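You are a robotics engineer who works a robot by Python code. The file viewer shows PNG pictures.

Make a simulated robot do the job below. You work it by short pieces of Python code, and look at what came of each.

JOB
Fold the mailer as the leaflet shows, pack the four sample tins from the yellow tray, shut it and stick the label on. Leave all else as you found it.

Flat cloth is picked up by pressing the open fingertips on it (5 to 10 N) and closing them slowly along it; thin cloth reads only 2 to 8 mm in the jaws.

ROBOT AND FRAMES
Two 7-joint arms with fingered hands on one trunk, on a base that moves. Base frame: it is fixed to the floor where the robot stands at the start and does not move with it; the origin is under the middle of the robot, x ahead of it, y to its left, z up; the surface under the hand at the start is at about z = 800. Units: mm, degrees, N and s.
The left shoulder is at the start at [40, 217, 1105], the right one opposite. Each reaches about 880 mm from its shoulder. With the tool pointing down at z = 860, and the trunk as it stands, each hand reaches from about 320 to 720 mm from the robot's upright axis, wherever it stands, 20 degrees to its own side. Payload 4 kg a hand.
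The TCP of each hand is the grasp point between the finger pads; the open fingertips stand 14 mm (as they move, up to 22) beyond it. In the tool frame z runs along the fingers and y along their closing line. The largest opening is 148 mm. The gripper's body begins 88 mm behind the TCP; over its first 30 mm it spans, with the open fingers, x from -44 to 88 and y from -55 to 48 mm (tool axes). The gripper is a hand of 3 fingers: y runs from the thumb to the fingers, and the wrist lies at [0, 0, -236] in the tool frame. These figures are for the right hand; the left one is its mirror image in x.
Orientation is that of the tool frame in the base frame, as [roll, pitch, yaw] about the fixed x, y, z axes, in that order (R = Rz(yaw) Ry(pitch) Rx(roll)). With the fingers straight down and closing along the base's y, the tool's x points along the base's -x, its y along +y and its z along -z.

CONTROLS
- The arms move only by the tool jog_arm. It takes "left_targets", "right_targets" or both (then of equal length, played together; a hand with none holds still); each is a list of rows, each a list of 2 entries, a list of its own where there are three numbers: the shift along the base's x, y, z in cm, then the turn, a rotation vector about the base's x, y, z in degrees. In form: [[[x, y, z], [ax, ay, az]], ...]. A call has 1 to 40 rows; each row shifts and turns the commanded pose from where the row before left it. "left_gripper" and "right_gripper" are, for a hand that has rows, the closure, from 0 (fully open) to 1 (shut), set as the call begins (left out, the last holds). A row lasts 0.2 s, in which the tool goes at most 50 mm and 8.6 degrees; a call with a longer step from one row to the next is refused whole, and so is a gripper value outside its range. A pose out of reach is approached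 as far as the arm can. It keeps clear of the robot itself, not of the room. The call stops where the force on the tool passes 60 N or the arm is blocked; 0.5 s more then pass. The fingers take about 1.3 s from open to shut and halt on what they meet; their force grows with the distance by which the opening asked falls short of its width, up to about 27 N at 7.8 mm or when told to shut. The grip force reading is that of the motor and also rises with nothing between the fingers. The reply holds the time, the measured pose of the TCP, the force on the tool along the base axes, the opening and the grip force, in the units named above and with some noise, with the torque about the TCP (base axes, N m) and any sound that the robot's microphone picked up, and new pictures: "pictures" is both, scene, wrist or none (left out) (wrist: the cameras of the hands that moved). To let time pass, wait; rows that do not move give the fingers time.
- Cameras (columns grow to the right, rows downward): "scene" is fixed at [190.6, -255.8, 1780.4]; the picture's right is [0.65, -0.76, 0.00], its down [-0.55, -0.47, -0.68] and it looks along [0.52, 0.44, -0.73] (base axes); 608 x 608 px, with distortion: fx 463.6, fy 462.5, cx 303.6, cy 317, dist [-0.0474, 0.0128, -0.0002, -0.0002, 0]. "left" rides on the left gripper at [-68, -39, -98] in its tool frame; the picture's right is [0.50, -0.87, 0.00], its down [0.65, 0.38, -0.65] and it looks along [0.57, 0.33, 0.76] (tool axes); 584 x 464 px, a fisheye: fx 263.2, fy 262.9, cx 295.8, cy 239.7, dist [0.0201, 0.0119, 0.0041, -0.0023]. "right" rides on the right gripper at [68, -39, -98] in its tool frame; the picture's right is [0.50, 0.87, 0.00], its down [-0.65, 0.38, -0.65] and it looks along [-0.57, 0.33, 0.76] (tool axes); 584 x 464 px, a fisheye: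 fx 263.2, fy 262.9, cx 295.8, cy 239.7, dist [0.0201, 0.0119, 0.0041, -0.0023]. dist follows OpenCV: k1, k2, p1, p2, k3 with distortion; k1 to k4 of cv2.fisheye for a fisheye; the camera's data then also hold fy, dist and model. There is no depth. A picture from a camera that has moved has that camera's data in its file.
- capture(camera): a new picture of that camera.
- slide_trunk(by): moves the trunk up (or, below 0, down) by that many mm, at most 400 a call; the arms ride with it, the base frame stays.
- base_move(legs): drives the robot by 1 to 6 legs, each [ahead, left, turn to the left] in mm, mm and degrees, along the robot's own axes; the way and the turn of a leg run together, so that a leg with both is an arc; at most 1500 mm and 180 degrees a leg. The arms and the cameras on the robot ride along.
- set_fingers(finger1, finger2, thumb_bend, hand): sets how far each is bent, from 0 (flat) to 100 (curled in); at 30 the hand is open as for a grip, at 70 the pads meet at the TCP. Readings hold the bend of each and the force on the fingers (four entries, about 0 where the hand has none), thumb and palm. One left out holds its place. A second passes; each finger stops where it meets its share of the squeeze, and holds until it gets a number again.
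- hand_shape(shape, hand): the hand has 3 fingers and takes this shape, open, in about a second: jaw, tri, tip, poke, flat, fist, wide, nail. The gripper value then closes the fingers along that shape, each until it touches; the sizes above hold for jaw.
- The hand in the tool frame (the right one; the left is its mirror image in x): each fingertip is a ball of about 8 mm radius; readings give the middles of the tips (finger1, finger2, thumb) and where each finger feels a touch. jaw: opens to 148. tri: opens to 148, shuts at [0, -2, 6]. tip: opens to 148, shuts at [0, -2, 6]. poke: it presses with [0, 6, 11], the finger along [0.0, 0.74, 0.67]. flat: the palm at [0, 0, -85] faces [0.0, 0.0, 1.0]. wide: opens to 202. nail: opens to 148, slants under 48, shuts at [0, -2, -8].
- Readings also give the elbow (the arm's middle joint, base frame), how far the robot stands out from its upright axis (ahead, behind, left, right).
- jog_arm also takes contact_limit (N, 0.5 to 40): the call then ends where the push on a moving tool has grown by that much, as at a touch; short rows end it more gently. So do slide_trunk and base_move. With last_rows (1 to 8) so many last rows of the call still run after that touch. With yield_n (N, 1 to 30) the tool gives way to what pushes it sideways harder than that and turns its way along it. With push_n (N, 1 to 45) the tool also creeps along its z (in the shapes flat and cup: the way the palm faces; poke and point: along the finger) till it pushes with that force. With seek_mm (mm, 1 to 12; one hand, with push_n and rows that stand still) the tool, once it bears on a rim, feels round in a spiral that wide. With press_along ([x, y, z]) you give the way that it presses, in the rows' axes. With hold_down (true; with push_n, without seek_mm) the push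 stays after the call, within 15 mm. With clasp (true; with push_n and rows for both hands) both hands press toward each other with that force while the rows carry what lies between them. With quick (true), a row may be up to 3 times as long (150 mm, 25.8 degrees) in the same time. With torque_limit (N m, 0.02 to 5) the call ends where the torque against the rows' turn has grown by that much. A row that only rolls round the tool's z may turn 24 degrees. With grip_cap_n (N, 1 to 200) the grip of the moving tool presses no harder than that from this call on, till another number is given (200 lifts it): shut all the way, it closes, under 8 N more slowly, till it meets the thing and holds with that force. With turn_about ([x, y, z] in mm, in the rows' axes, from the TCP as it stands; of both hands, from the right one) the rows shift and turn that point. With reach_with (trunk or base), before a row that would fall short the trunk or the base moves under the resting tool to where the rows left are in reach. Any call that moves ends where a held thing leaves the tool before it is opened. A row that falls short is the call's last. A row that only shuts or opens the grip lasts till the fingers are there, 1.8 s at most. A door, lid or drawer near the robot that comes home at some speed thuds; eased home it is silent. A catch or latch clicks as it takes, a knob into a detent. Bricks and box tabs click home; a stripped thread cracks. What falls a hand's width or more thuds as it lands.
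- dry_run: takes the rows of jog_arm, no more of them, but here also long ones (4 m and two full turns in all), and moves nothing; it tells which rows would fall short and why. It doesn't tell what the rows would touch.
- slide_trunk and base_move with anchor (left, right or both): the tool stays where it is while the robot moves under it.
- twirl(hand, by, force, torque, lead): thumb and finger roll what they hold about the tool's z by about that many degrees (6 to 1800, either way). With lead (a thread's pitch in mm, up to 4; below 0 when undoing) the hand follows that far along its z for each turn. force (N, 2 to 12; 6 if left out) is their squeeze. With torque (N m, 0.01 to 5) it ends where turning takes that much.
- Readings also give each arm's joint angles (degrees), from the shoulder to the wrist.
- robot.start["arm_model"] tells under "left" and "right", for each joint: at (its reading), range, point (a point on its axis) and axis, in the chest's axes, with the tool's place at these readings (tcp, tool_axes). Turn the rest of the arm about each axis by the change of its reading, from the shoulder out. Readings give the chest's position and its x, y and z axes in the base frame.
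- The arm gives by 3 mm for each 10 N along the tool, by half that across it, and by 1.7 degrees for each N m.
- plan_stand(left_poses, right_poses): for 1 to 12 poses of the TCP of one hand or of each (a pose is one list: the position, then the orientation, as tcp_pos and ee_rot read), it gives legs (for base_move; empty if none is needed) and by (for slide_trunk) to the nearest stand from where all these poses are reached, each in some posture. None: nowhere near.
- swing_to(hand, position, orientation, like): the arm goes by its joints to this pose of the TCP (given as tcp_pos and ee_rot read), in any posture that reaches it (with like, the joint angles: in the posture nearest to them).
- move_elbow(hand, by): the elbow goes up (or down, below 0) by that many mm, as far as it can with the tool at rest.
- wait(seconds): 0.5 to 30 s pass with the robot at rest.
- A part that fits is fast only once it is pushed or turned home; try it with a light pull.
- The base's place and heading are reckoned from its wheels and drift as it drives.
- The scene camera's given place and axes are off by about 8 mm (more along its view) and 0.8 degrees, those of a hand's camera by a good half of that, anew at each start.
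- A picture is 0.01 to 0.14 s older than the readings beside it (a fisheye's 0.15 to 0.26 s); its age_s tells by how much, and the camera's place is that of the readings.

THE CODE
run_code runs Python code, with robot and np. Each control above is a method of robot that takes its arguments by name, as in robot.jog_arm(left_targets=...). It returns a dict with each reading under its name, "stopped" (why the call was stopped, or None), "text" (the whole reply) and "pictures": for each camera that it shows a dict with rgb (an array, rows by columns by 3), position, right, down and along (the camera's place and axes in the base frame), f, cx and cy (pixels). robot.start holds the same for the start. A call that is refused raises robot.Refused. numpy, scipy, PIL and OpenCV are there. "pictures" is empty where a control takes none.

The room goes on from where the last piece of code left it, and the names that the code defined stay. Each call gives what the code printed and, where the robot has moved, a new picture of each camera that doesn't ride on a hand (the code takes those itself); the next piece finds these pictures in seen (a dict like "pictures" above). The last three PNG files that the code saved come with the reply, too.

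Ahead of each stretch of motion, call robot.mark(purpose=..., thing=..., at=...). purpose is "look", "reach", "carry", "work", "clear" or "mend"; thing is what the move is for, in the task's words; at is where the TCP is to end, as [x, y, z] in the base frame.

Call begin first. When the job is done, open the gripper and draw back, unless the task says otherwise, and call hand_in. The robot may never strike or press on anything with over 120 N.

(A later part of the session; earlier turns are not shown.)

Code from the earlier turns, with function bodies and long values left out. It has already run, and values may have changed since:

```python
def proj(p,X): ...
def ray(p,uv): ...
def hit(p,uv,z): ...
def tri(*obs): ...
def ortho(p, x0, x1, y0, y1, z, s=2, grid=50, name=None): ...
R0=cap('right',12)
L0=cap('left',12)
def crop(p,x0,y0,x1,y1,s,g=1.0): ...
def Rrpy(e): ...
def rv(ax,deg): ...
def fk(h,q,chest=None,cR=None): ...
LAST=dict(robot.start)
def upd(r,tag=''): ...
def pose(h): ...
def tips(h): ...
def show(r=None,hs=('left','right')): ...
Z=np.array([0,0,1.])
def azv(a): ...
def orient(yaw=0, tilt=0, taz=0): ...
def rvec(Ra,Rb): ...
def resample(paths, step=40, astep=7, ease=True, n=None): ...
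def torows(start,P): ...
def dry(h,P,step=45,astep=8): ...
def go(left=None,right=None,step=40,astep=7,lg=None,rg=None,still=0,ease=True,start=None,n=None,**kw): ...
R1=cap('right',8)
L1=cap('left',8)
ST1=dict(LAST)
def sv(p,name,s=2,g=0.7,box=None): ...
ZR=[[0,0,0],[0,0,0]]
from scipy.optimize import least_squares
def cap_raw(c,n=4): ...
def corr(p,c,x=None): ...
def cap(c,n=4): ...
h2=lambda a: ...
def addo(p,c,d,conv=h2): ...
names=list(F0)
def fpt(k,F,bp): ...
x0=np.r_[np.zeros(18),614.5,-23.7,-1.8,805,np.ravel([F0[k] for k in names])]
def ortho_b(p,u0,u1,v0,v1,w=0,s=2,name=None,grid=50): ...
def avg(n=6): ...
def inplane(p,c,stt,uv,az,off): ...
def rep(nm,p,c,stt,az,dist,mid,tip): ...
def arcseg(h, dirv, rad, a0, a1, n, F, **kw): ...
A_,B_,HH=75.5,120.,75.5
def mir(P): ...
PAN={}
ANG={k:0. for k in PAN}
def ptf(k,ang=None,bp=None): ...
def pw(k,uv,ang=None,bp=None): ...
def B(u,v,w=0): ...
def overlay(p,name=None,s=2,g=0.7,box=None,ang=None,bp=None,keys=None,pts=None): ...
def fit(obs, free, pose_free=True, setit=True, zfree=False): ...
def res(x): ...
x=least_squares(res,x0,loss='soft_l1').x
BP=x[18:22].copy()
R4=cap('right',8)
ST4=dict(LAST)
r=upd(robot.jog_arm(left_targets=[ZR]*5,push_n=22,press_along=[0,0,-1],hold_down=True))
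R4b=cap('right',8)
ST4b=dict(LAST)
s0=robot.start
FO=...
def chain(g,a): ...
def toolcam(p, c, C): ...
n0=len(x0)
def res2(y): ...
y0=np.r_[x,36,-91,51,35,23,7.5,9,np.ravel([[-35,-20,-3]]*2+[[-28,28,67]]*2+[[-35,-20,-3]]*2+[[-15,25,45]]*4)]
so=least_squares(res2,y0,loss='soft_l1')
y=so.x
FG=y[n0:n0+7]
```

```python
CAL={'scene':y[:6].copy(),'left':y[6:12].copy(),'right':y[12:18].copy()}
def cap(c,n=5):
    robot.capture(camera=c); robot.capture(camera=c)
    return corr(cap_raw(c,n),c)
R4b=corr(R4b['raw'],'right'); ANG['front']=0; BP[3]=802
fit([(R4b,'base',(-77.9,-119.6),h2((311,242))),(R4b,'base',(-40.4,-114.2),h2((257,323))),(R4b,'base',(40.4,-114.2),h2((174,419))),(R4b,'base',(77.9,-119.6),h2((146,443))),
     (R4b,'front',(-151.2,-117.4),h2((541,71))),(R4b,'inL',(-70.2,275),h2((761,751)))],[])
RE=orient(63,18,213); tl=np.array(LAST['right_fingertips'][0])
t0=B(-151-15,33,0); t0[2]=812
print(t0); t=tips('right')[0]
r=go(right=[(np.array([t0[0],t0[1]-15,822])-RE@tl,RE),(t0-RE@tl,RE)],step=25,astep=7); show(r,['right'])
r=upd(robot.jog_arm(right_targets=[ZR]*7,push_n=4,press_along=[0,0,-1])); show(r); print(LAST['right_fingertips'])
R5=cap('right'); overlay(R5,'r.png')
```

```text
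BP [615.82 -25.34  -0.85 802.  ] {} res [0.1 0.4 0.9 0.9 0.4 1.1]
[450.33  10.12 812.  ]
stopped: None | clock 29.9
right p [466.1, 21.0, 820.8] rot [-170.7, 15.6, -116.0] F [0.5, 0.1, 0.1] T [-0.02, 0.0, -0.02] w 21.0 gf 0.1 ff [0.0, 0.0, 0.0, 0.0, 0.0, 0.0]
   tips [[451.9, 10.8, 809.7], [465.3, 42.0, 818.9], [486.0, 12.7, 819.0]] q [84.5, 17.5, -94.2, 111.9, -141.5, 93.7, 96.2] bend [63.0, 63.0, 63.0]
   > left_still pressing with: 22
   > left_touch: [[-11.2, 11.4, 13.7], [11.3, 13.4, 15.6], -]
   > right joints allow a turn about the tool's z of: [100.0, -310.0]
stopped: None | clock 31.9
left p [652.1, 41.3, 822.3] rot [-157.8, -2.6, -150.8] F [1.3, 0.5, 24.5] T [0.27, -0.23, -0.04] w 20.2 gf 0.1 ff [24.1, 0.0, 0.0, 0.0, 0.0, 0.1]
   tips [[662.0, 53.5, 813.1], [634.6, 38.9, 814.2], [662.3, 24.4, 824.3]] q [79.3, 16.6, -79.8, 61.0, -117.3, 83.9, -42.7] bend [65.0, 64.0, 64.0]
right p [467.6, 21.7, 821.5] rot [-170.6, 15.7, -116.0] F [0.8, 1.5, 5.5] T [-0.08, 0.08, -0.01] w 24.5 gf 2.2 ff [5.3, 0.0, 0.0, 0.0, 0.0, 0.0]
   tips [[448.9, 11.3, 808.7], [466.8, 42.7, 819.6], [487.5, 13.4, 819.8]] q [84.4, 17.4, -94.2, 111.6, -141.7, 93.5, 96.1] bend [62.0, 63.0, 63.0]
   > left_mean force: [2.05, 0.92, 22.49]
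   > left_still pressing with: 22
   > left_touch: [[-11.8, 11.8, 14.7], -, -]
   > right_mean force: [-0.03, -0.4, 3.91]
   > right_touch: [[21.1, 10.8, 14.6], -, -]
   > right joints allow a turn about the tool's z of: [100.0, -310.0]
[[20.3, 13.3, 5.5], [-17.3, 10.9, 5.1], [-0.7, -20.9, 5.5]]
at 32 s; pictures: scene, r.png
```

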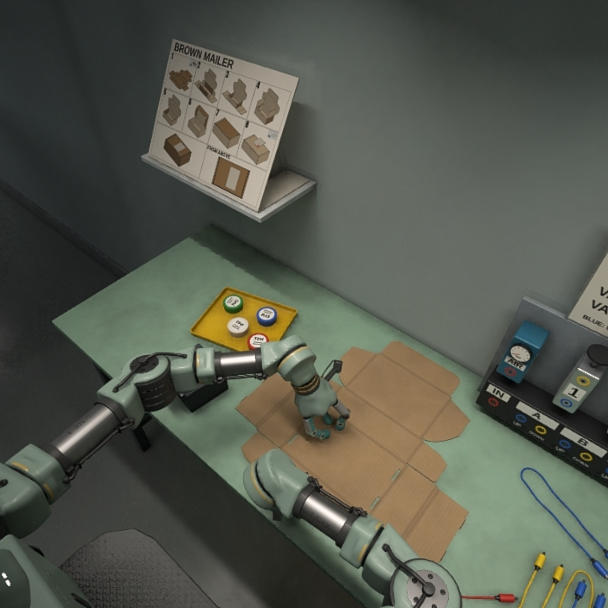

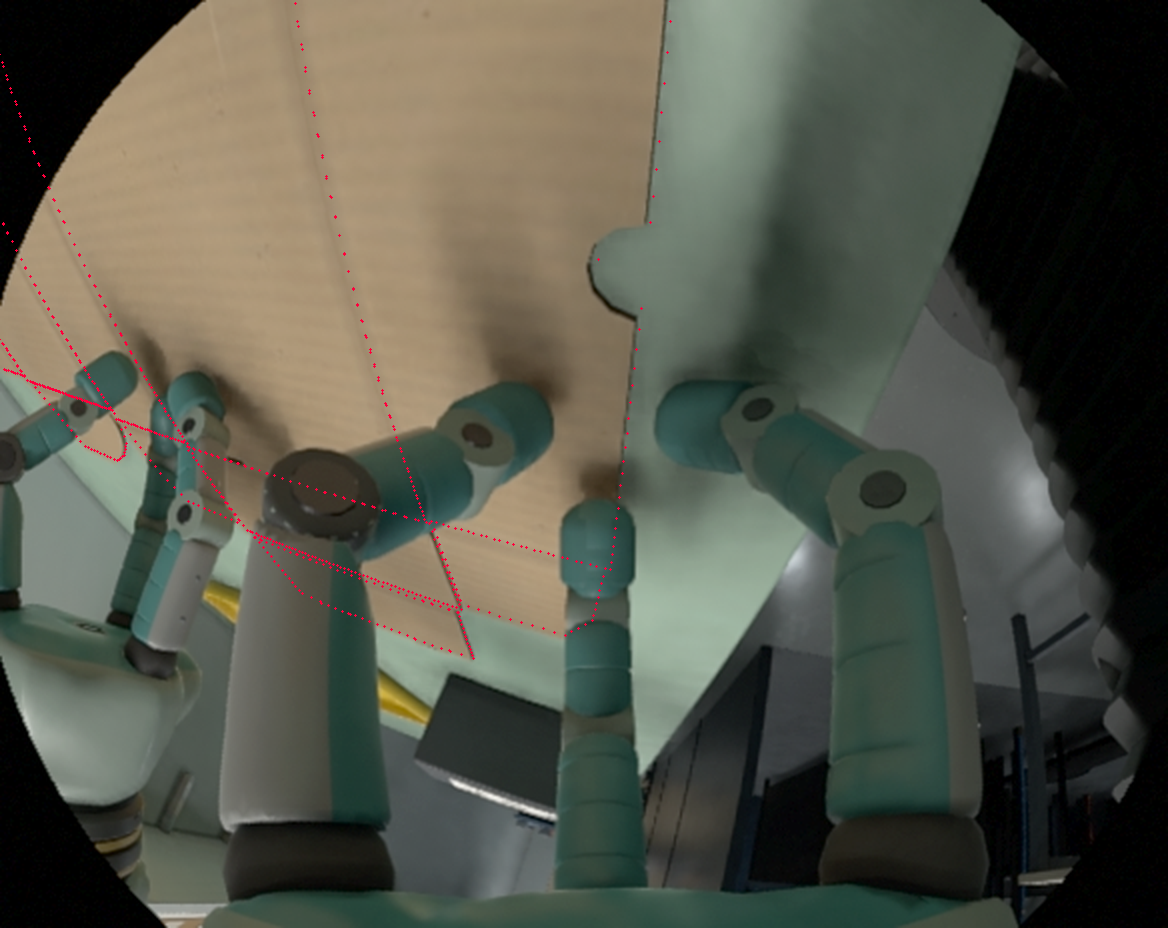

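```python
robot.mark(purpose='work',thing='slip the nail under the front wall',at=[484,21,821])
r=upd(robot.jog_arm(right_targets=[[[0.3,0,0],[0,0,0]]]*3+[[[0.2,0,0],[0,0,0]]]*4+[ZR],push_n=4,press_along=[0,0,-1]))
def touch(r,h,k):
    t=r.get(h+'_touch'); p,R=pose(h)
    if t and t[k] is not None: print('touch',p+R@np.array(t[k]),'off',R@(np.array(t[k])-np.array(LAST[h+'_fingertips'][k])))
show(r); touch(r,'right',0)
R5=cap('right',3); sv(R5,'r.png',4,0.6,(200,80,480,320))
```

```text
stopped: None | clock 34.1
left p [651.8, 39.5, 822.7] rot [-157.8, -2.6, -151.0] F [2.1, -1.1, 22.4] T [0.22, -0.18, -0.05] w 21.2 gf 0.0 ff [22.0, 0.0, 0.1, 0.0, 0.0, 0.0]
   tips [[661.8, 53.4, 812.4], [634.3, 37.2, 814.6], [662.0, 22.6, 824.7]] q [79.2, 16.2, -79.8, 60.3, -117.1, 83.9, -43.2] bend [64.0, 64.0, 64.0]
right p [478.7, 20.6, 821.0] rot [-171.5, 15.1, -116.4] F [-12.5, -1.3, 7.3] T [-0.11, 0.29, -0.15] w 22.2 gf 10.1 ff [20.4, 0.0, 0.0, 0.0, 0.0, 0.0]
   tips [[462.1, 11.0, 807.2], [477.9, 41.6, 819.1], [498.5, 12.2, 818.9]] q [84.4, 17.2, -93.7, 108.1, -139.2, 92.8, 93.0] bend [62.0, 63.0, 63.0]
   > left_still pressing with: 22
   > left_touch: [[-13.7, 12.8, 15.8], -, -]
   > right_touch: [[19.7, 7.6, 15.3], -, -]
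   > right joints allow a turn about the tool's z of: [100.0, -300.0]
touch [467.42   9.69 800.17] off [ 5.27 -1.31 -7.03]
at 34 s; pictures: scene, r.png
```

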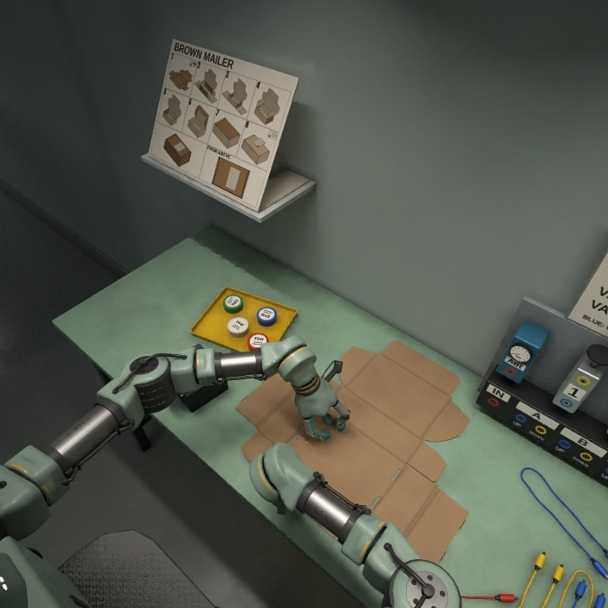

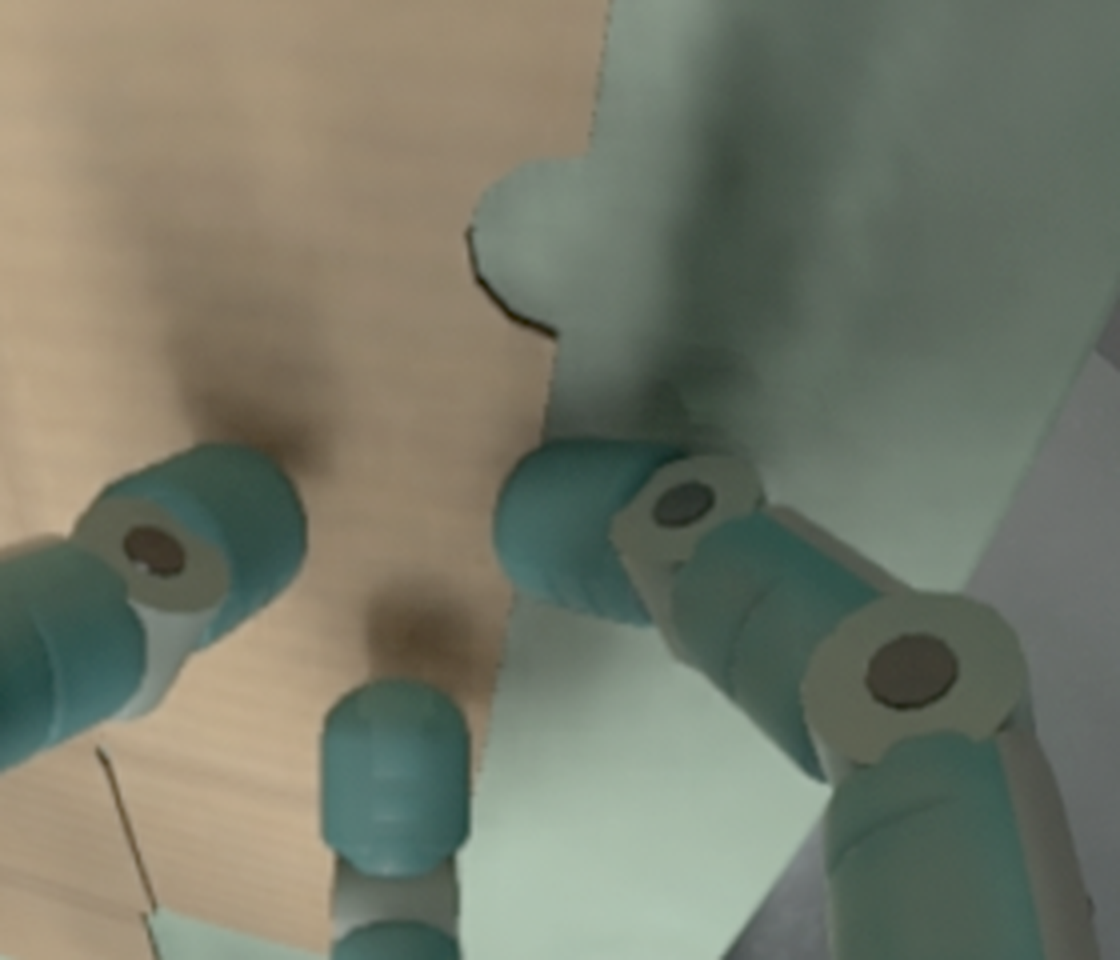

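```python
robot.mark(purpose='work',thing='fold the front wall up',at=[510,21,880])
dv=azv(-0.8); prev=-2
for a1,n in((10,4),(25,4),(42,4),(60,4)):
    r=arcseg('right',dv,76,prev,a1,n,10); prev=a1
    show(r,['right']); touch(r,'right',0)
    if LAST['right_finger forces'][0]<2: break
R5=cap('right',3); sv(R5,'r.png')
```

```text
stopped: None | clock 35.5
right p [482.7, 18.3, 832.3] rot [-171.1, 15.1, -116.3] F [-5.5, -2.5, -1.7] T [-0.05, 0.14, 0.0] w 25.1 gf 5.5 ff [11.1, 0.1, 0.0, 0.0, 0.0, 0.0]
   tips [[464.3, 11.7, 817.9], [481.9, 39.3, 830.3], [502.5, 9.9, 830.4]] q [85.7, 17.5, -93.1, 108.2, -138.5, 93.4, 92.4] bend [61.0, 63.0, 63.0]
   > left_still pressing with: 22
   > left_touch: [[-13.1, 13.5, 14.7], -, -]
   > right_touch: [[17.8, 13.3, 16.2], -, -]
   > right joints allow a turn about the tool's z of: [100.0, -290.0]
touch [467.64  11.82 810.22] off [ 3.33  0.09 -7.7 ]
stopped: None | clock 36.9
right p [491.4, 19.0, 849.6] rot [-171.2, 15.2, -116.2] F [-7.7, -0.6, -2.3] T [0.01, 0.13, -0.01] w 27.4 gf 6.8 ff [13.8, 0.0, 0.1, 0.1, 0.0, 0.0]
   tips [[469.7, 17.7, 837.7], [490.6, 40.0, 847.7], [511.2, 10.6, 847.6]] q [87.4, 17.3, -91.9, 106.6, -136.1, 94.0, 90.3] bend [63.0, 63.0, 63.0]
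   > left_still pressing with: 22
   > left_touch: [[-12.1, 13.4, 14.6], -, -]
   > right_touch: [[13.0, 15.9, 14.2], -, -]
   > right joints allow a turn about the tool's z of: [100.0, -280.0]
touch [475.62  17.6  830.3 ] off [ 5.92 -0.1  -7.37]
stopped: None | clock 38.4
right p [504.9, 18.8, 868.9] rot [-171.0, 15.3, -115.9] F [-6.3, -5.1, 0.0] T [-0.04, 0.16, 0.03] w 25.9 gf 5.5 ff [10.5, 0.0, 0.0, 0.0, 0.0, 0.0]
   tips [[484.8, 12.2, 855.0], [504.0, 39.8, 867.0], [524.8, 10.5, 867.0]] q [89.3, 17.1, -90.8, 104.0, -133.8, 94.4, 87.2] bend [61.0, 63.0, 63.0]
   > left_still pressing with: 22
   > left_touch: [[-12.8, 12.5, 14.8], -, -]
   > right_touch: [[19.2, 11.7, 15.6], -, -]
   > right joints allow a turn about the tool's z of: [110.0, -280.0]
touch [490.6   10.21 847.21] off [ 5.82 -1.95 -7.81]
stopped: None | clock 39.8
right p [526.3, 21.8, 884.3] rot [-171.1, 15.7, -115.9] F [-5.5, 2.0, 2.5] T [0.0, 0.22, -0.16] w 37.6 gf 4.0 ff [8.0, 0.1, 0.0, 0.0, 0.0, 0.0]
   tips [[497.4, 9.4, 864.9], [526.7, 43.3, 882.2], [546.2, 13.6, 882.4]] q [90.7, 16.6, -89.8, 99.5, -131.4, 94.0, 83.2] bend [54.0, 63.0, 63.0]
   > left_still pressing with: 22
   > left_touch: [[-12.0, 12.1, 15.4], -, -]
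   > right_touch: [[28.7, 21.4, 17.0], -, -]
   > right joints allow a turn about the tool's z of: [110.0, -270.0]
touch [499.96   9.93 857.18] off [ 2.52  0.51 -7.75]
at 40 s; pictures: scene, r.png
```

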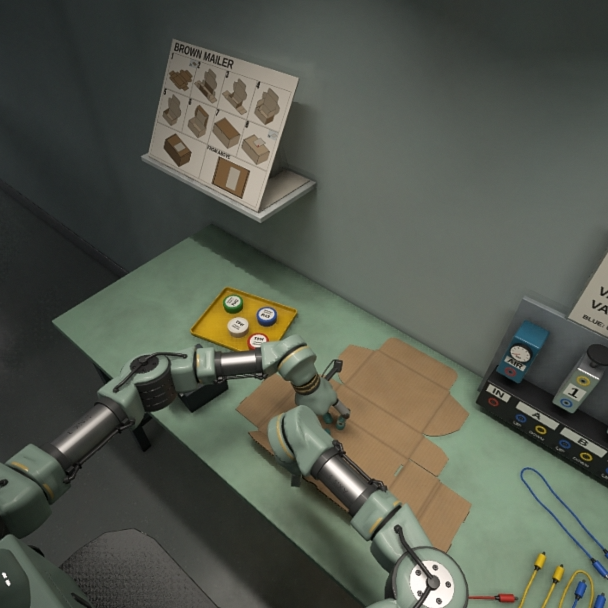

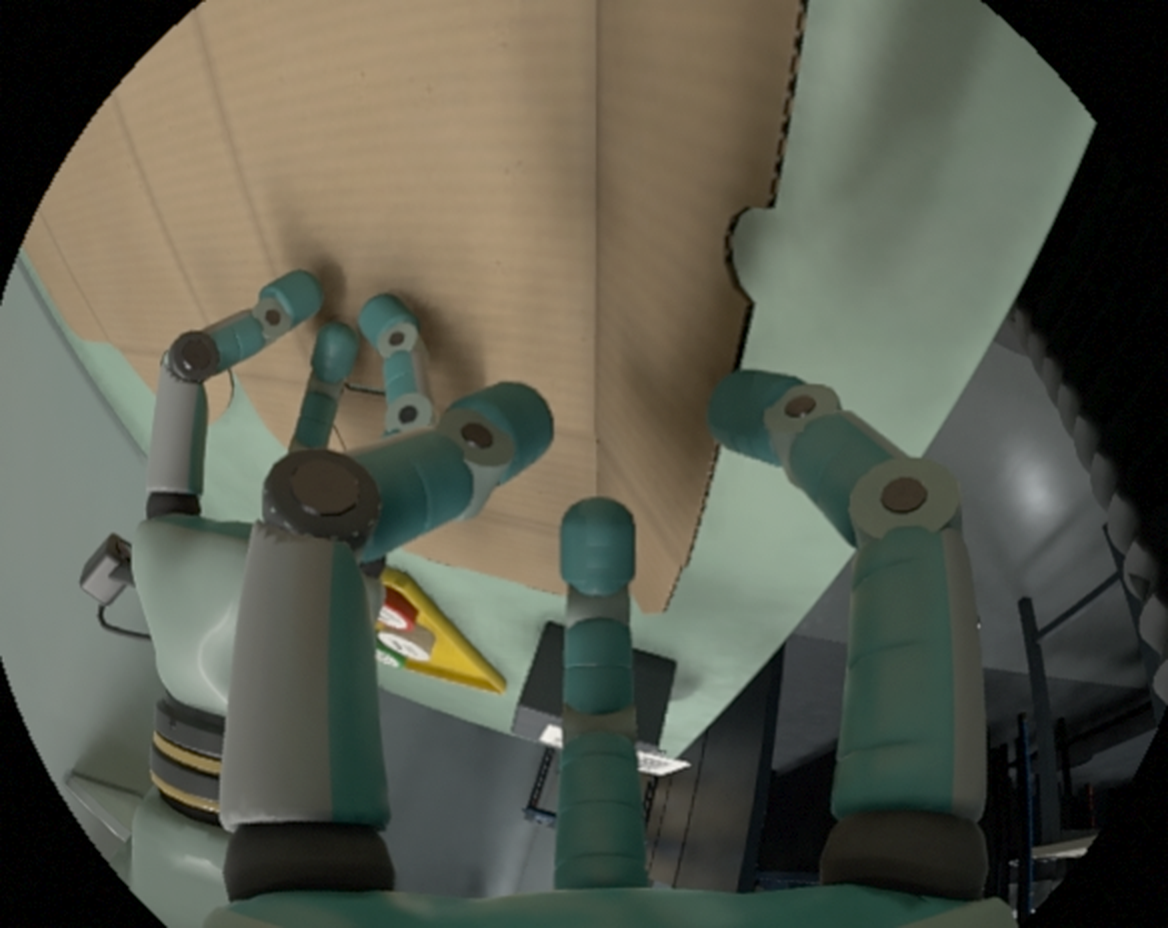

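```python
R5a=R5; ST5a=dict(LAST)
robot.mark(purpose='reach',thing='outside of the front wall',at=[505,-60,835])
r=upd(robot.hand_shape(shape='jaw',hand='right')); show(r)
R6=cap('right'); S6=cap('scene'); L6=cap('left')
ANG['front']=38
overlay(R6,'r.png'); overlay(S6,'s.png',3,0.8,(200,310,520,608)); overlay(L6,'l.png')
```

```text
stopped: None | clock 41.0
left p [654.9, 40.5, 821.6] rot [-157.8, -2.3, -151.0] F [5.2, 0.9, 20.6] T [0.25, -0.25, -0.08] w 20.8 gf 0.1 ff [21.5, 0.0, 0.1, 0.1, 0.0, 0.0]
   tips [[665.0, 54.2, 811.9], [637.5, 38.2, 813.5], [665.0, 23.6, 823.6]] q [79.4, 16.6, -79.8, 61.1, -117.4, 83.8, -42.6] bend [64.0, 64.0, 64.0]
right p [529.2, 19.8, 883.9] rot [-170.7, 15.8, -115.7] F [-0.3, -0.5, 0.8] T [-0.01, 0.0, 0.02] w 139.0 gf 0.1 ff [0.0, 0.0, 0.0, 0.0, 0.0, 0.1]
   tips [[466.9, -19.9, 852.6], [525.3, 101.1, 889.1], [601.4, -17.2, 890.6]] q [90.7, 16.7, -89.9, 99.6, -131.8, 93.8, 83.2] bend [31.0, 31.0, 33.0]
   > left_still pressing with: 22
   > left_touch: [[-12.8, 13.5, 14.6], -, -]
at 41 s; pictures: scene, r.png, s.png, l.png
```

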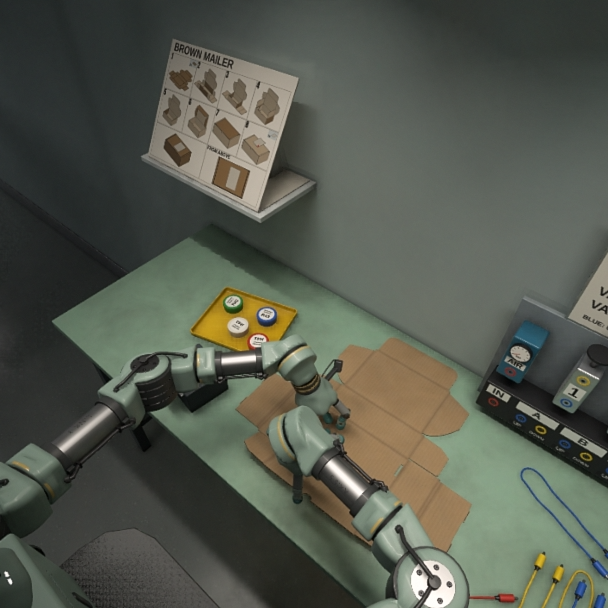

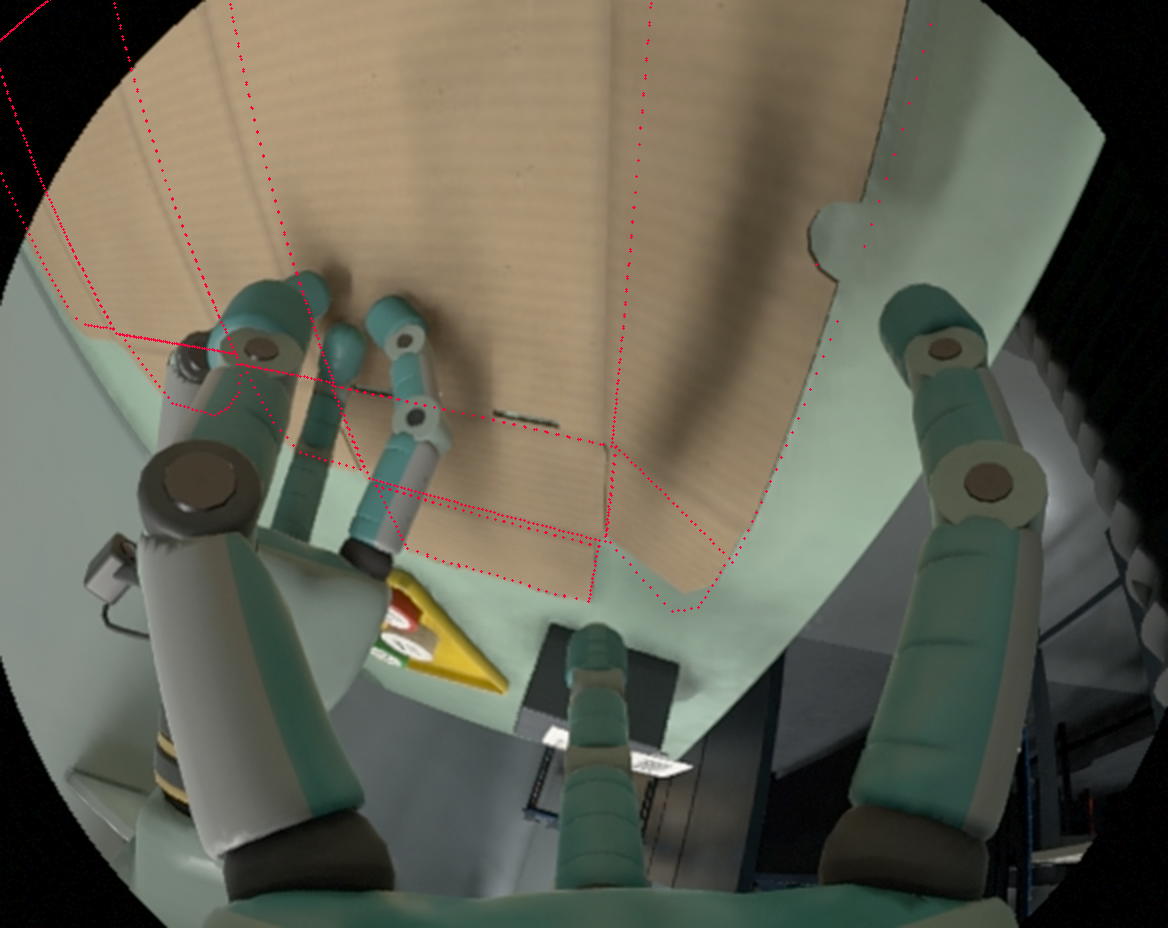

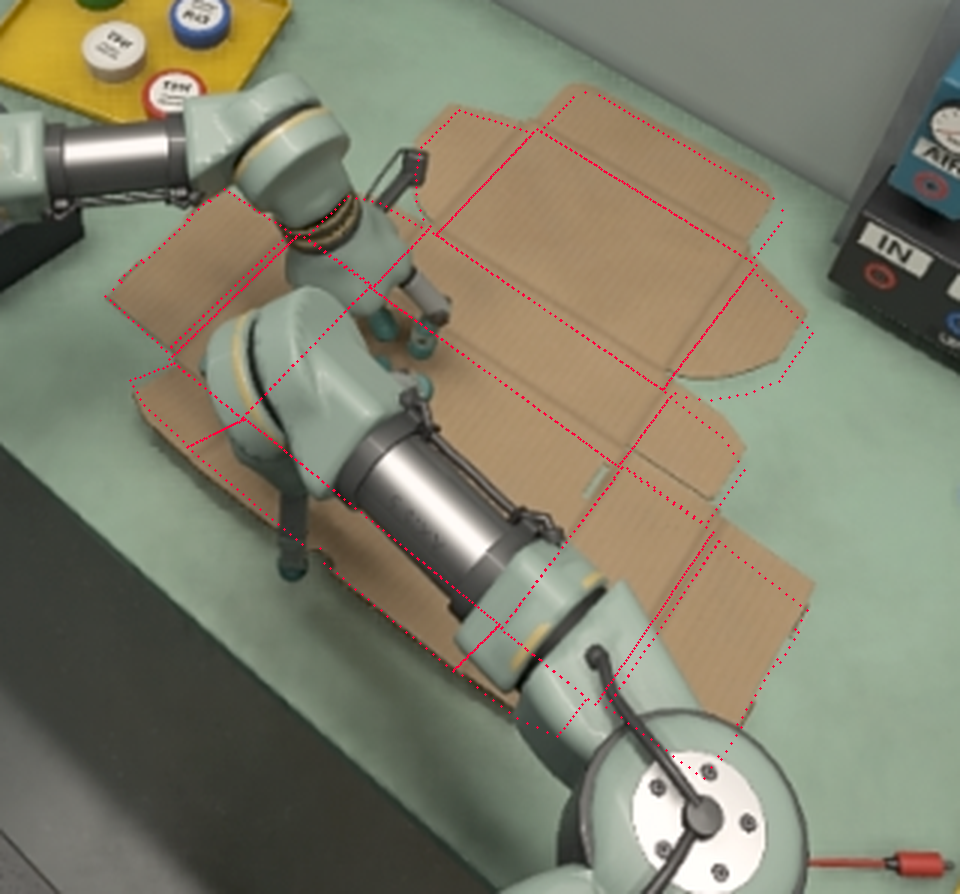

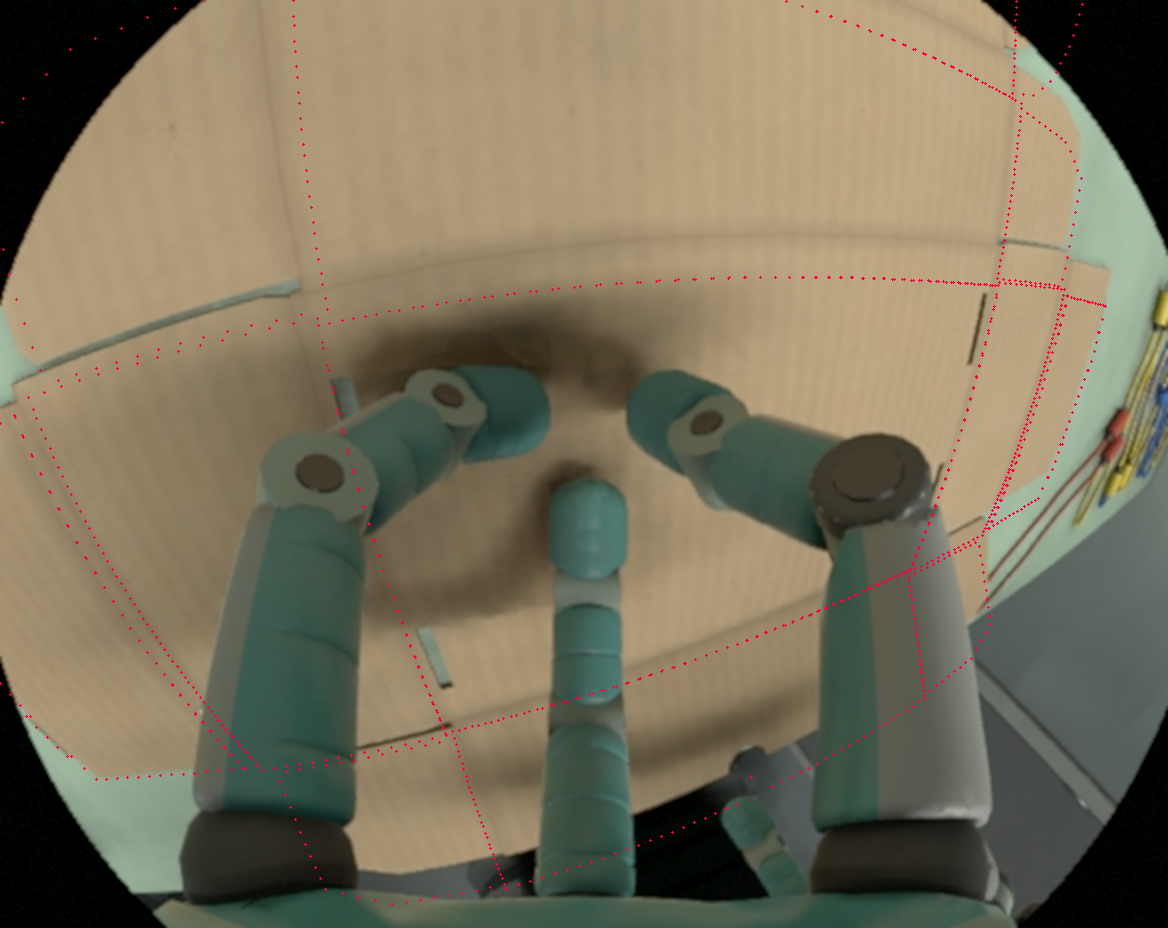

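```python
def h3(a,s,x0,y0): return (np.array(a,float)+0.5)/s-0.5+[x0,y0]
fit([(L6,'base',(77.9,119.6),h2((299,287))),(L6,'base',(-40.4,114.2),h2((435,657))),(L6,'base',(-77.9,119.6),h2((450,724))),(L6,'base',(77.9,-119.6),h2((998,242))),(L6,'base',(40.4,-114.2),h2((977,329))),(L6,'inR',(70.2,-275),h2((1110,269))),
     (R6,'base',(-40.4,114.2),h2((526,419))),(R6,'base',(-77.9,119.6),h2((607,448))),(R6,'inL',(-70.2,275),h2((590,600))),
     (R6,'front',(-151.2,10.3),h2((837,281))),(R6,'front',(-151.2,-10.3),h2((863,202))),(R6,'earFL',(-133.5,190),h2((688,592))),(L6,'earFL',(-146.3,165),h2((405,873))),
     (S6,'inR',(70.2,-275),h3((815,584),3,200,310)),(S6,'wingR',(272,-175),h3((807,313),3,200,310))],['front'])
a=ANG['front']
fit([(R5a,'front',(-151.2,10.3),h2((747,303))),(R5a,'front',(-151.2,-10.3),h2((772,208))),(R5a,'earFL',(-133.5,190),h2((641,610))),(R5a,'earFL',(-146.3,165),h2((664,609)))],['front'],False,False)
```

```text
BP [625.81 -24.28   1.43 802.  ] {'front': np.float64(23.7)} res [3.5 3.4 1.7 1.3 1.8 1.9 1.  3.5 0.2 2.5 3.  1.4 2.2 0.2 1. ]
BP [625.81 -24.28   1.43 802.  ] {'front': np.float64(49.3)} res [3.3 6.5 4.3 4.3]
at 41 s; pictures: none, as the robot has not moved
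```

```python
from matplotlib.path import Path as MPath
```

```text
Traceback (most recent call last):
  File "code29", line 2, in <module>
    from matplotlib.path import Path as MPath
ModuleNotFoundError: No module named 'matplotlib'
at 41 s; pictures: none, as the robot has not moved
```

```python
def faz(h,k): return [30,150,-90][k] if h=='right' else [150,30,-90][k]
def r_of(g): return 82-74*g
def fchain(k,r,z=6.):
    a3=np.radians(-9+(82-r)/63*(58 if k<2 else 38)); tip=np.array([r,z]); d=tip-FG[4]*np.array([-np.sin(a3),np.cos(a3)])
    b=FG[:2]; v=d-b; L=min(np.linalg.norm(v),FG[2]+FG[3]-1e-3); th=np.arctan2(-v[0],v[1])
    a1=th-np.arccos((FG[2]**2+L*L-FG[3]**2)/(2*FG[2]*L)); m=b+FG[2]*np.array([-np.sin(a1),np.cos(a1)])
    return [b,m,d,tip]
def tipl(h,k,g): return azv(faz(h,k))*r_of(g)+Z*6
def hsph(h,g):
    S=[];N=[]; gs=g if np.ndim(g) else [g]*3
    for k in range(3):
        P=fchain(k,r_of(gs[k])); e=azv(faz(h,k))
        for j,(r0,r1,n) in enumerate(((12,10.5,6),(10.5,9,4),(9,8,4))):
            for t in np.linspace(0,1,n+1)[(j>0):]:
                q=P[j]+t*(P[j+1]-P[j]); S.append(np.r_[e*q[0]+Z*q[1],r0+t*(r1-r0)]); N.append('f%d%s'%(k,'pmd'[j] if not(j==2 and t==1) else 'T'))
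    for a in range(0,360,30):
        for z,rr,s in((-103,30,17),(-122,24,17)): S.append(np.r_[azv(a)*rr+Z*z,s]); N.append('body')
    S.append([0,0,-110,25]);N.append('body')
    for z,s in((-150,37),(-180,42),(-210,52),(-236,58)): S.append([0,0,z,s]); N.append('wrist')
    sx=1 if h=='right' else -1
    for q,s in(((73,-42,-105),17),((58,-34,-120),12),((45,-26,-132),12)): S.append([q[0]*sx,q[1],q[2],s]); N.append('cam')
    return np.array(S,float),N
def wsph(h,p,R,g):
    S,N=hsph(h,g); return np.c_[S[:,:3]@R.T+p,S[:,3]],N
def pdist(k,X,ang=None,bp=None):
    R,t=ptf(k,ang,bp); L=(X-t)@R; P=np.array(PAN[k][3],float); q=L[:,:2]
    a=P; b=np.roll(P,-1,0); ab=b-a
    s=np.clip(((q[:,None]-a)*ab).sum(-1)/(ab*ab).sum(-1),0,1); d=np.linalg.norm(q[:,None]-a-s[...,None]*ab,axis=-1).min(1)
    c=((a[:,1]>q[:,1:2])!=(b[:,1]>q[:,1:2]))&(q[:,:1]<ab[:,0]*(q[:,1:2]-a[:,1])/np.where(ab[:,1]==0,1e-9,ab[:,1])+a[:,0])
    d[c.sum(1)%2==1]=0
    return np.hypot(d,L[:,2]+1)-1
ZT=800.
def clear(h,p,R,g,ang=None,other=None,lim=8,skip=()):
    S,N=wsph(h,p,R,g); out=[]
    for k in PAN:
        if k in skip: continue
        d=pdist(k,S[:,:3],ang)-S[:,3]; i=d.argmin()
        if d[i]<lim: out.append('%s/%s %.0f'%(k,N[i],d[i]))
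    d=S[:,2]-S[:,3]-ZT; i=d.argmin()
    if d[i]<lim: out.append('table/%s %.0f'%(N[i],d[i]))
    if other is not None:
        S2,N2=wsph(*other); D=np.linalg.norm(S[:,None,:3]-S2[None,:,:3],axis=-1)-S[:,None,3]-S2[None,:,3]; i,j=np.unravel_index(D.argmin(),D.shape)
        if D[i,j]<max(lim,30): out.append('HAND %s/%s %.0f'%(N[i],N2[j],D[i,j]))
    return out
def A(**kw): a=dict(ANG); a.update(kw); return a
RF=orient(31,20,181); gF=0.75; tl=tipl('right',0,gF)
def fpos(th,rad=60,off=-10.,v=-32): return pw('front',(-A_-rad,v,off),A(front=th))
LH=('left',)+pose('left')+(0.86,)
path=[(fpos(24,88,-14),24),(fpos(24,62,-12),24)]+[(fpos(t),t) for t in(35,50,65,80,95,108,118)]
for q,t in path: print(t,q,clear('right',q-RF@tl,RF,gF,A(front=t),LH),clear(*LH,A(front=t),skip=['base']))
```

```text
24 [465.07 -60.3  825.  ] ['front/f2T 6'] ['table/f0T 4']
24 [489.63 -59.69 816.26] ['front/f0d 1'] ['table/f0T 4']
35 [496.26 -59.52 828.22] ['front/f0T -0'] ['table/f0T 4']
50 [504.92 -59.31 841.53] ['front/f0T 0'] ['table/f0T 4']
65 [516.72 -59.01 852.15] ['front/f0T 0'] ['table/f0T 4']
80 [530.87 -58.66 859.35] ['front/f0T 0'] ['table/f0T 4']
95 [546.4  -58.27 862.64] ['front/f0T -0'] ['table/f0T 4']
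108 [560.16 -57.93 862.15] ['front/f0T -0'] ['table/f0T 4']
118 [570.46 -57.67 859.67] ['front/f0T -0'] ['front/f1p 8', 'table/f0T 4']
at 41 s; pictures: none, as the robot has not moved
```

```python
robot.mark(purpose='reach',thing='outside of the front wall',at=(fpos(24,62,-12)-RF@tl).round().tolist())
P=[np.array([460,-52,852.]),fpos(24,88,-13),fpos(24,62,-13)]
r=go(right=[(q-RF@tl,RF) for q in P],step=22,astep=7,rg=gF); show(r,['right'])
robot.mark(purpose='work',thing='fold the front wall up and past upright',at=(fpos(118)-RF@tl).round().tolist())
for ths in((35,50,65,80),(90,100,110,119)):
    r=go(right=[(fpos(t)-RF@tl,RF) for t in ths],step=10,ease=False,still=2 if ths[-1]>100 else 0); show(r); touch(r,'right',0)
R7=cap('right'); L7=cap('left'); ANG['front']=116
overlay(R7,'r.png'); overlay(L7,'l.png')
```

```text
stopped: None | clock 43.7
right p [511.3, -57.9, 830.2] rot [-169.4, 17.2, -147.5] F [-0.5, -0.2, 0.5] T [0.01, 0.02, 0.02] w 33.6 gf 0.0 ff [0.7, 0.6, 0.0, 0.0, 0.0, 0.0]
   tips [[496.5, -59.0, 821.4], [518.5, -48.4, 831.8], [521.7, -74.3, 830.0]] q [85.5, 23.6, -93.9, 111.0, -148.5, 103.3, 116.0] bend [67.0, 69.0, 61.0]
   > left_still pressing with: 22
   > left_touch: [[-11.0, 13.1, 14.9], -, -]
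   > right_touch: [[10.3, 5.5, -2.0], [-7.8, 7.8, 9.7], -]
   > right joints allow a turn about the tool's z of: [70.0, -330.0]
stopped: None | clock 45.9
left p [654.9, 40.3, 821.5] rot [-157.8, -2.4, -151.0] F [6.9, 1.5, 21.9] T [0.25, -0.28, -0.08] w 20.8 gf 0.1 ff [21.4, 0.1, 0.0, 0.1, 0.0, 0.0]
   tips [[664.9, 52.7, 811.7], [637.5, 38.0, 813.4], [665.1, 23.4, 823.5]] q [79.3, 16.6, -79.8, 61.1, -117.4, 83.8, -42.7] bend [64.0, 64.0, 64.0]
right p [553.7, -59.3, 871.6] rot [-170.0, 17.0, -147.6] F [-3.6, 0.2, -4.7] T [0.03, 0.01, -0.01] w 38.1 gf 0.1 ff [4.4, 0.1, 0.1, 0.0, 0.0, 0.0]
   tips [[528.4, -60.3, 856.3], [568.2, -35.9, 870.8], [569.1, -82.5, 870.0]] q [89.6, 22.5, -90.9, 101.7, -142.0, 102.6, 107.3] bend [59.0, 60.0, 60.0]
   > left_still pressing with: 22
   > left_touch: [[-12.5, 11.8, 15.3], -, -]
   > right_touch: [[20.0, 11.6, 6.8], -, -]
   > right joints allow a turn about the tool's z of: [80.0, -300.0]
touch [534.21 -59.54 857.42] off [5.78 0.8  1.11]
stopped: None | clock 48.0
left p [654.8, 40.4, 821.4] rot [-157.8, -2.4, -151.0] F [5.9, 1.0, 20.6] T [0.25, -0.28, -0.08] w 20.8 gf 0.0 ff [21.1, 0.1, 0.0, 0.0, 0.0, 0.0]
   tips [[664.8, 52.8, 811.6], [637.4, 38.1, 813.3], [665.0, 23.5, 823.4]] q [79.3, 16.6, -79.8, 61.0, -117.4, 83.7, -42.7] bend [64.0, 64.0, 64.0]
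right p [595.2, -56.8, 878.2] rot [-169.7, 17.4, -147.4] F [-2.8, 0.3, 1.2] T [0.02, 0.1, 0.0] w 37.2 gf 0.1 ff [3.4, 0.0, 0.1, 0.0, 0.1, 0.0]
   tips [[574.1, -57.3, 865.3], [609.7, -33.4, 877.5], [610.7, -79.9, 876.8]] q [89.8, 20.0, -90.3, 91.7, -140.3, 99.8, 101.3] bend [62.0, 60.0, 60.0]
   > left_mean force: [6.71, 0.51, 21.2]
   > left_still pressing with: 22
   > left_touch: [[-12.4, 12.2, 14.6], -, -]
   > right_mean force: [-3.53, -0.38, 0.03]
   > right_touch: [[17.0, 15.0, 14.4], -, -]
   > right joints allow a turn about the tool's z of: [90.0, -290.0]
touch [579.21 -52.56 857.04] off [ 5.15  4.76 -8.3 ]
at 48 s; pictures: scene, r.png, l.png
```

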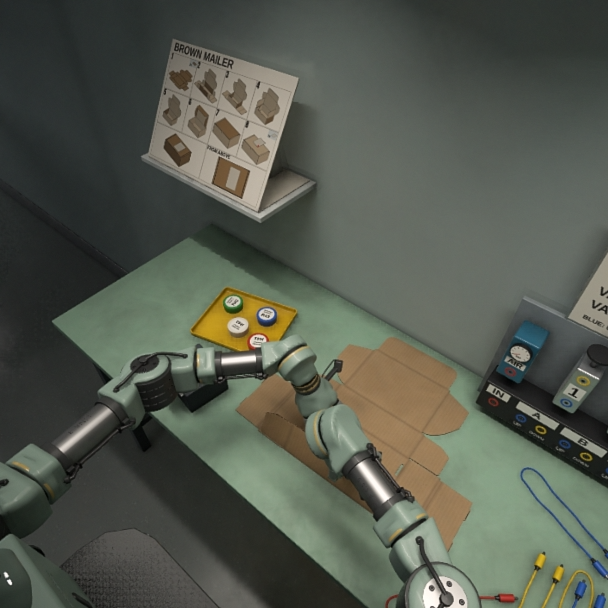

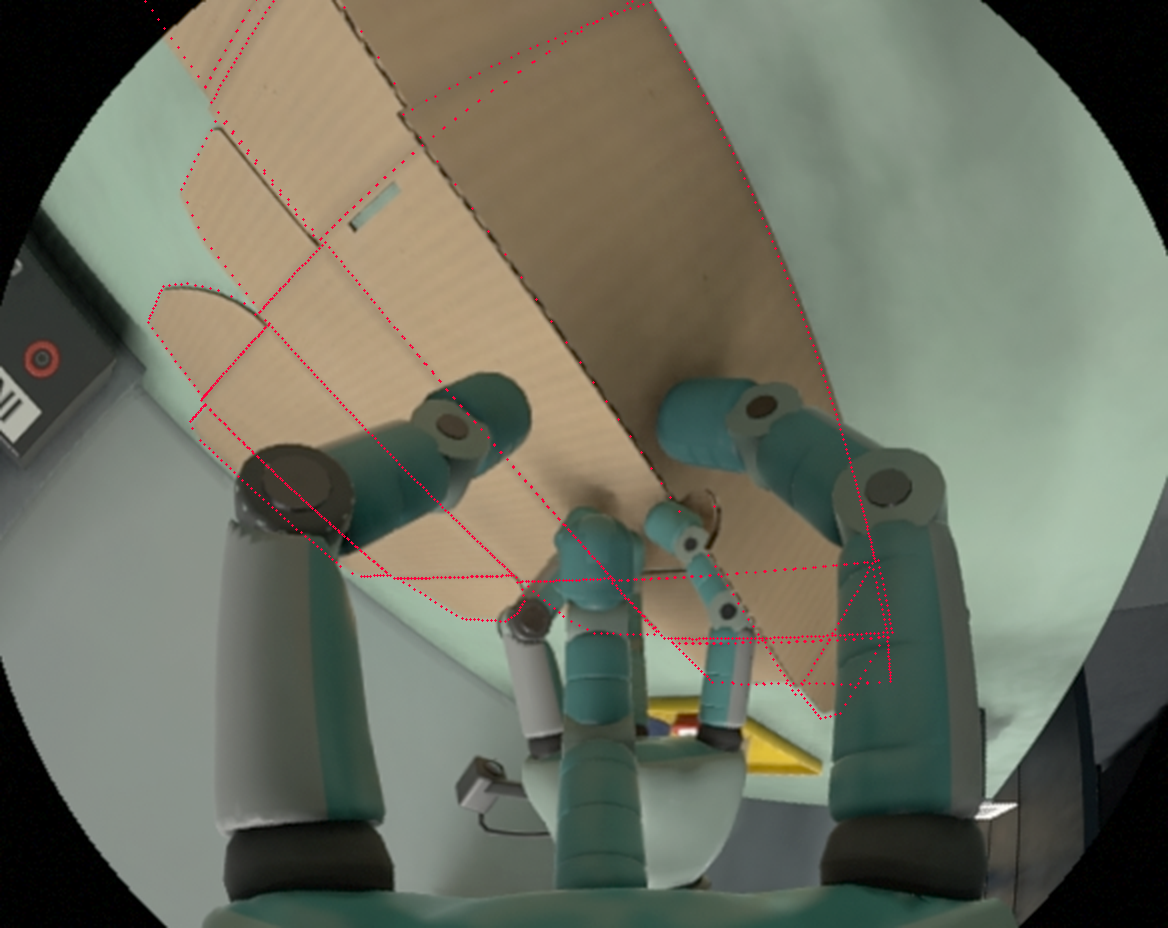

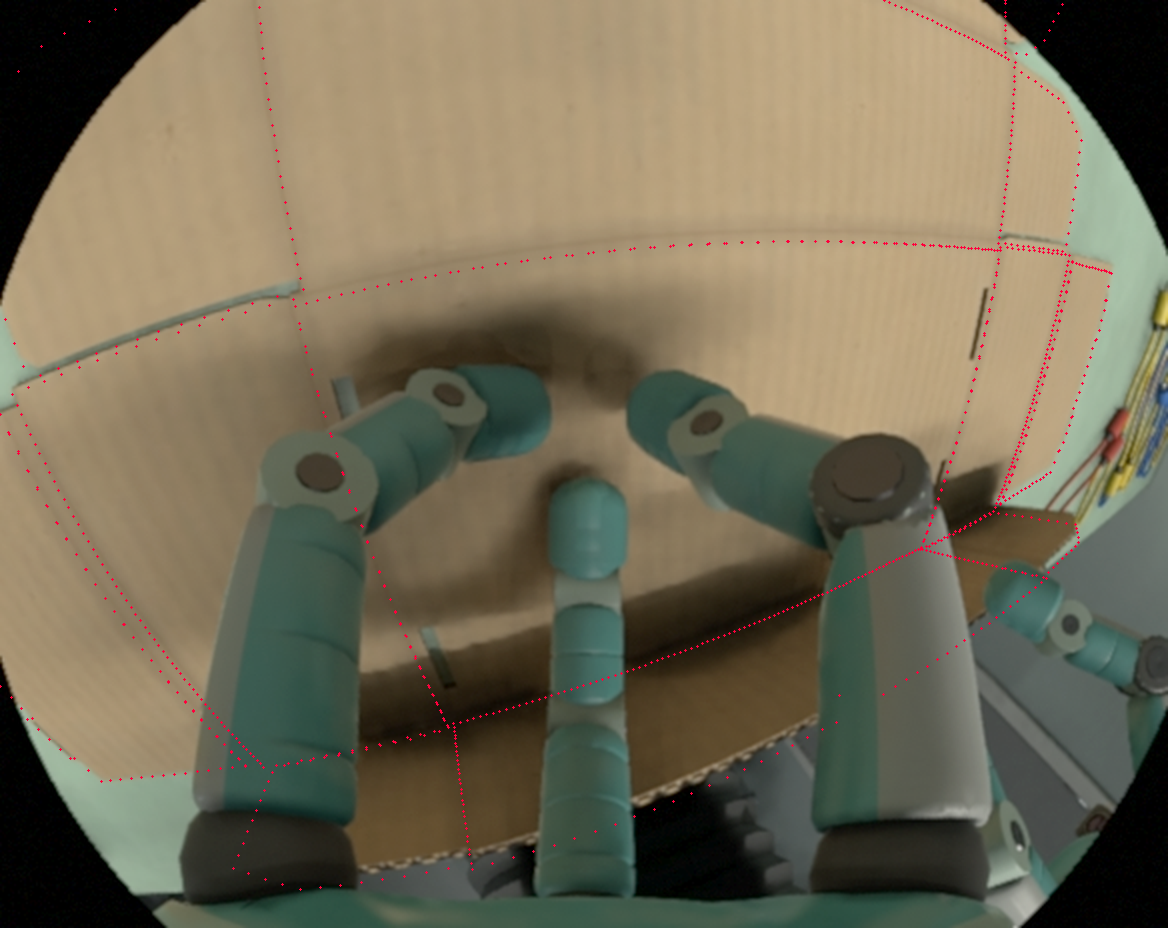

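```python
robot.mark(purpose='clear',thing='front wall',at=(fpos(76,66)-RF@tl).round().tolist())
r=go(right=[(fpos(t,rd)-RF@tl,RF) for t,rd in((100,61),(88,63),(74,66))],step=14,still=1); show(r,['right']); touch(r,'right',0)
R8=cap('right'); L8=cap('left'); ANG['front']=88
overlay(R8,'r.png'); overlay(L8,'l.png')
```

```text
stopped: None | clock 49.6
right p [545.8, -59.2, 876.1] rot [-169.4, 17.2, -147.5] F [-1.3, -0.2, 0.2] T [0.02, 0.03, 0.0] w 37.2 gf 0.0 ff [0.5, 0.1, 0.1, 0.1, 0.1, 0.1]
   tips [[522.5, -59.2, 861.0], [560.4, -35.8, 875.3], [561.2, -82.4, 874.8]] q [90.0, 22.7, -91.0, 103.9, -142.7, 103.7, 108.5] bend [60.0, 60.0, 60.0]
   > left_still pressing with: 22
   > left_touch: [[-11.8, 12.3, 15.2], -, -]
   > right_touch: [[17.1, 9.7, 5.6], -, -]
   > right joints allow a turn about the tool's z of: [80.0, -300.0]
touch [529.27 -59.65 864.08] off [ 6.73 -0.47  3.11]
at 50 s; pictures: scene, r.png, l.png
```

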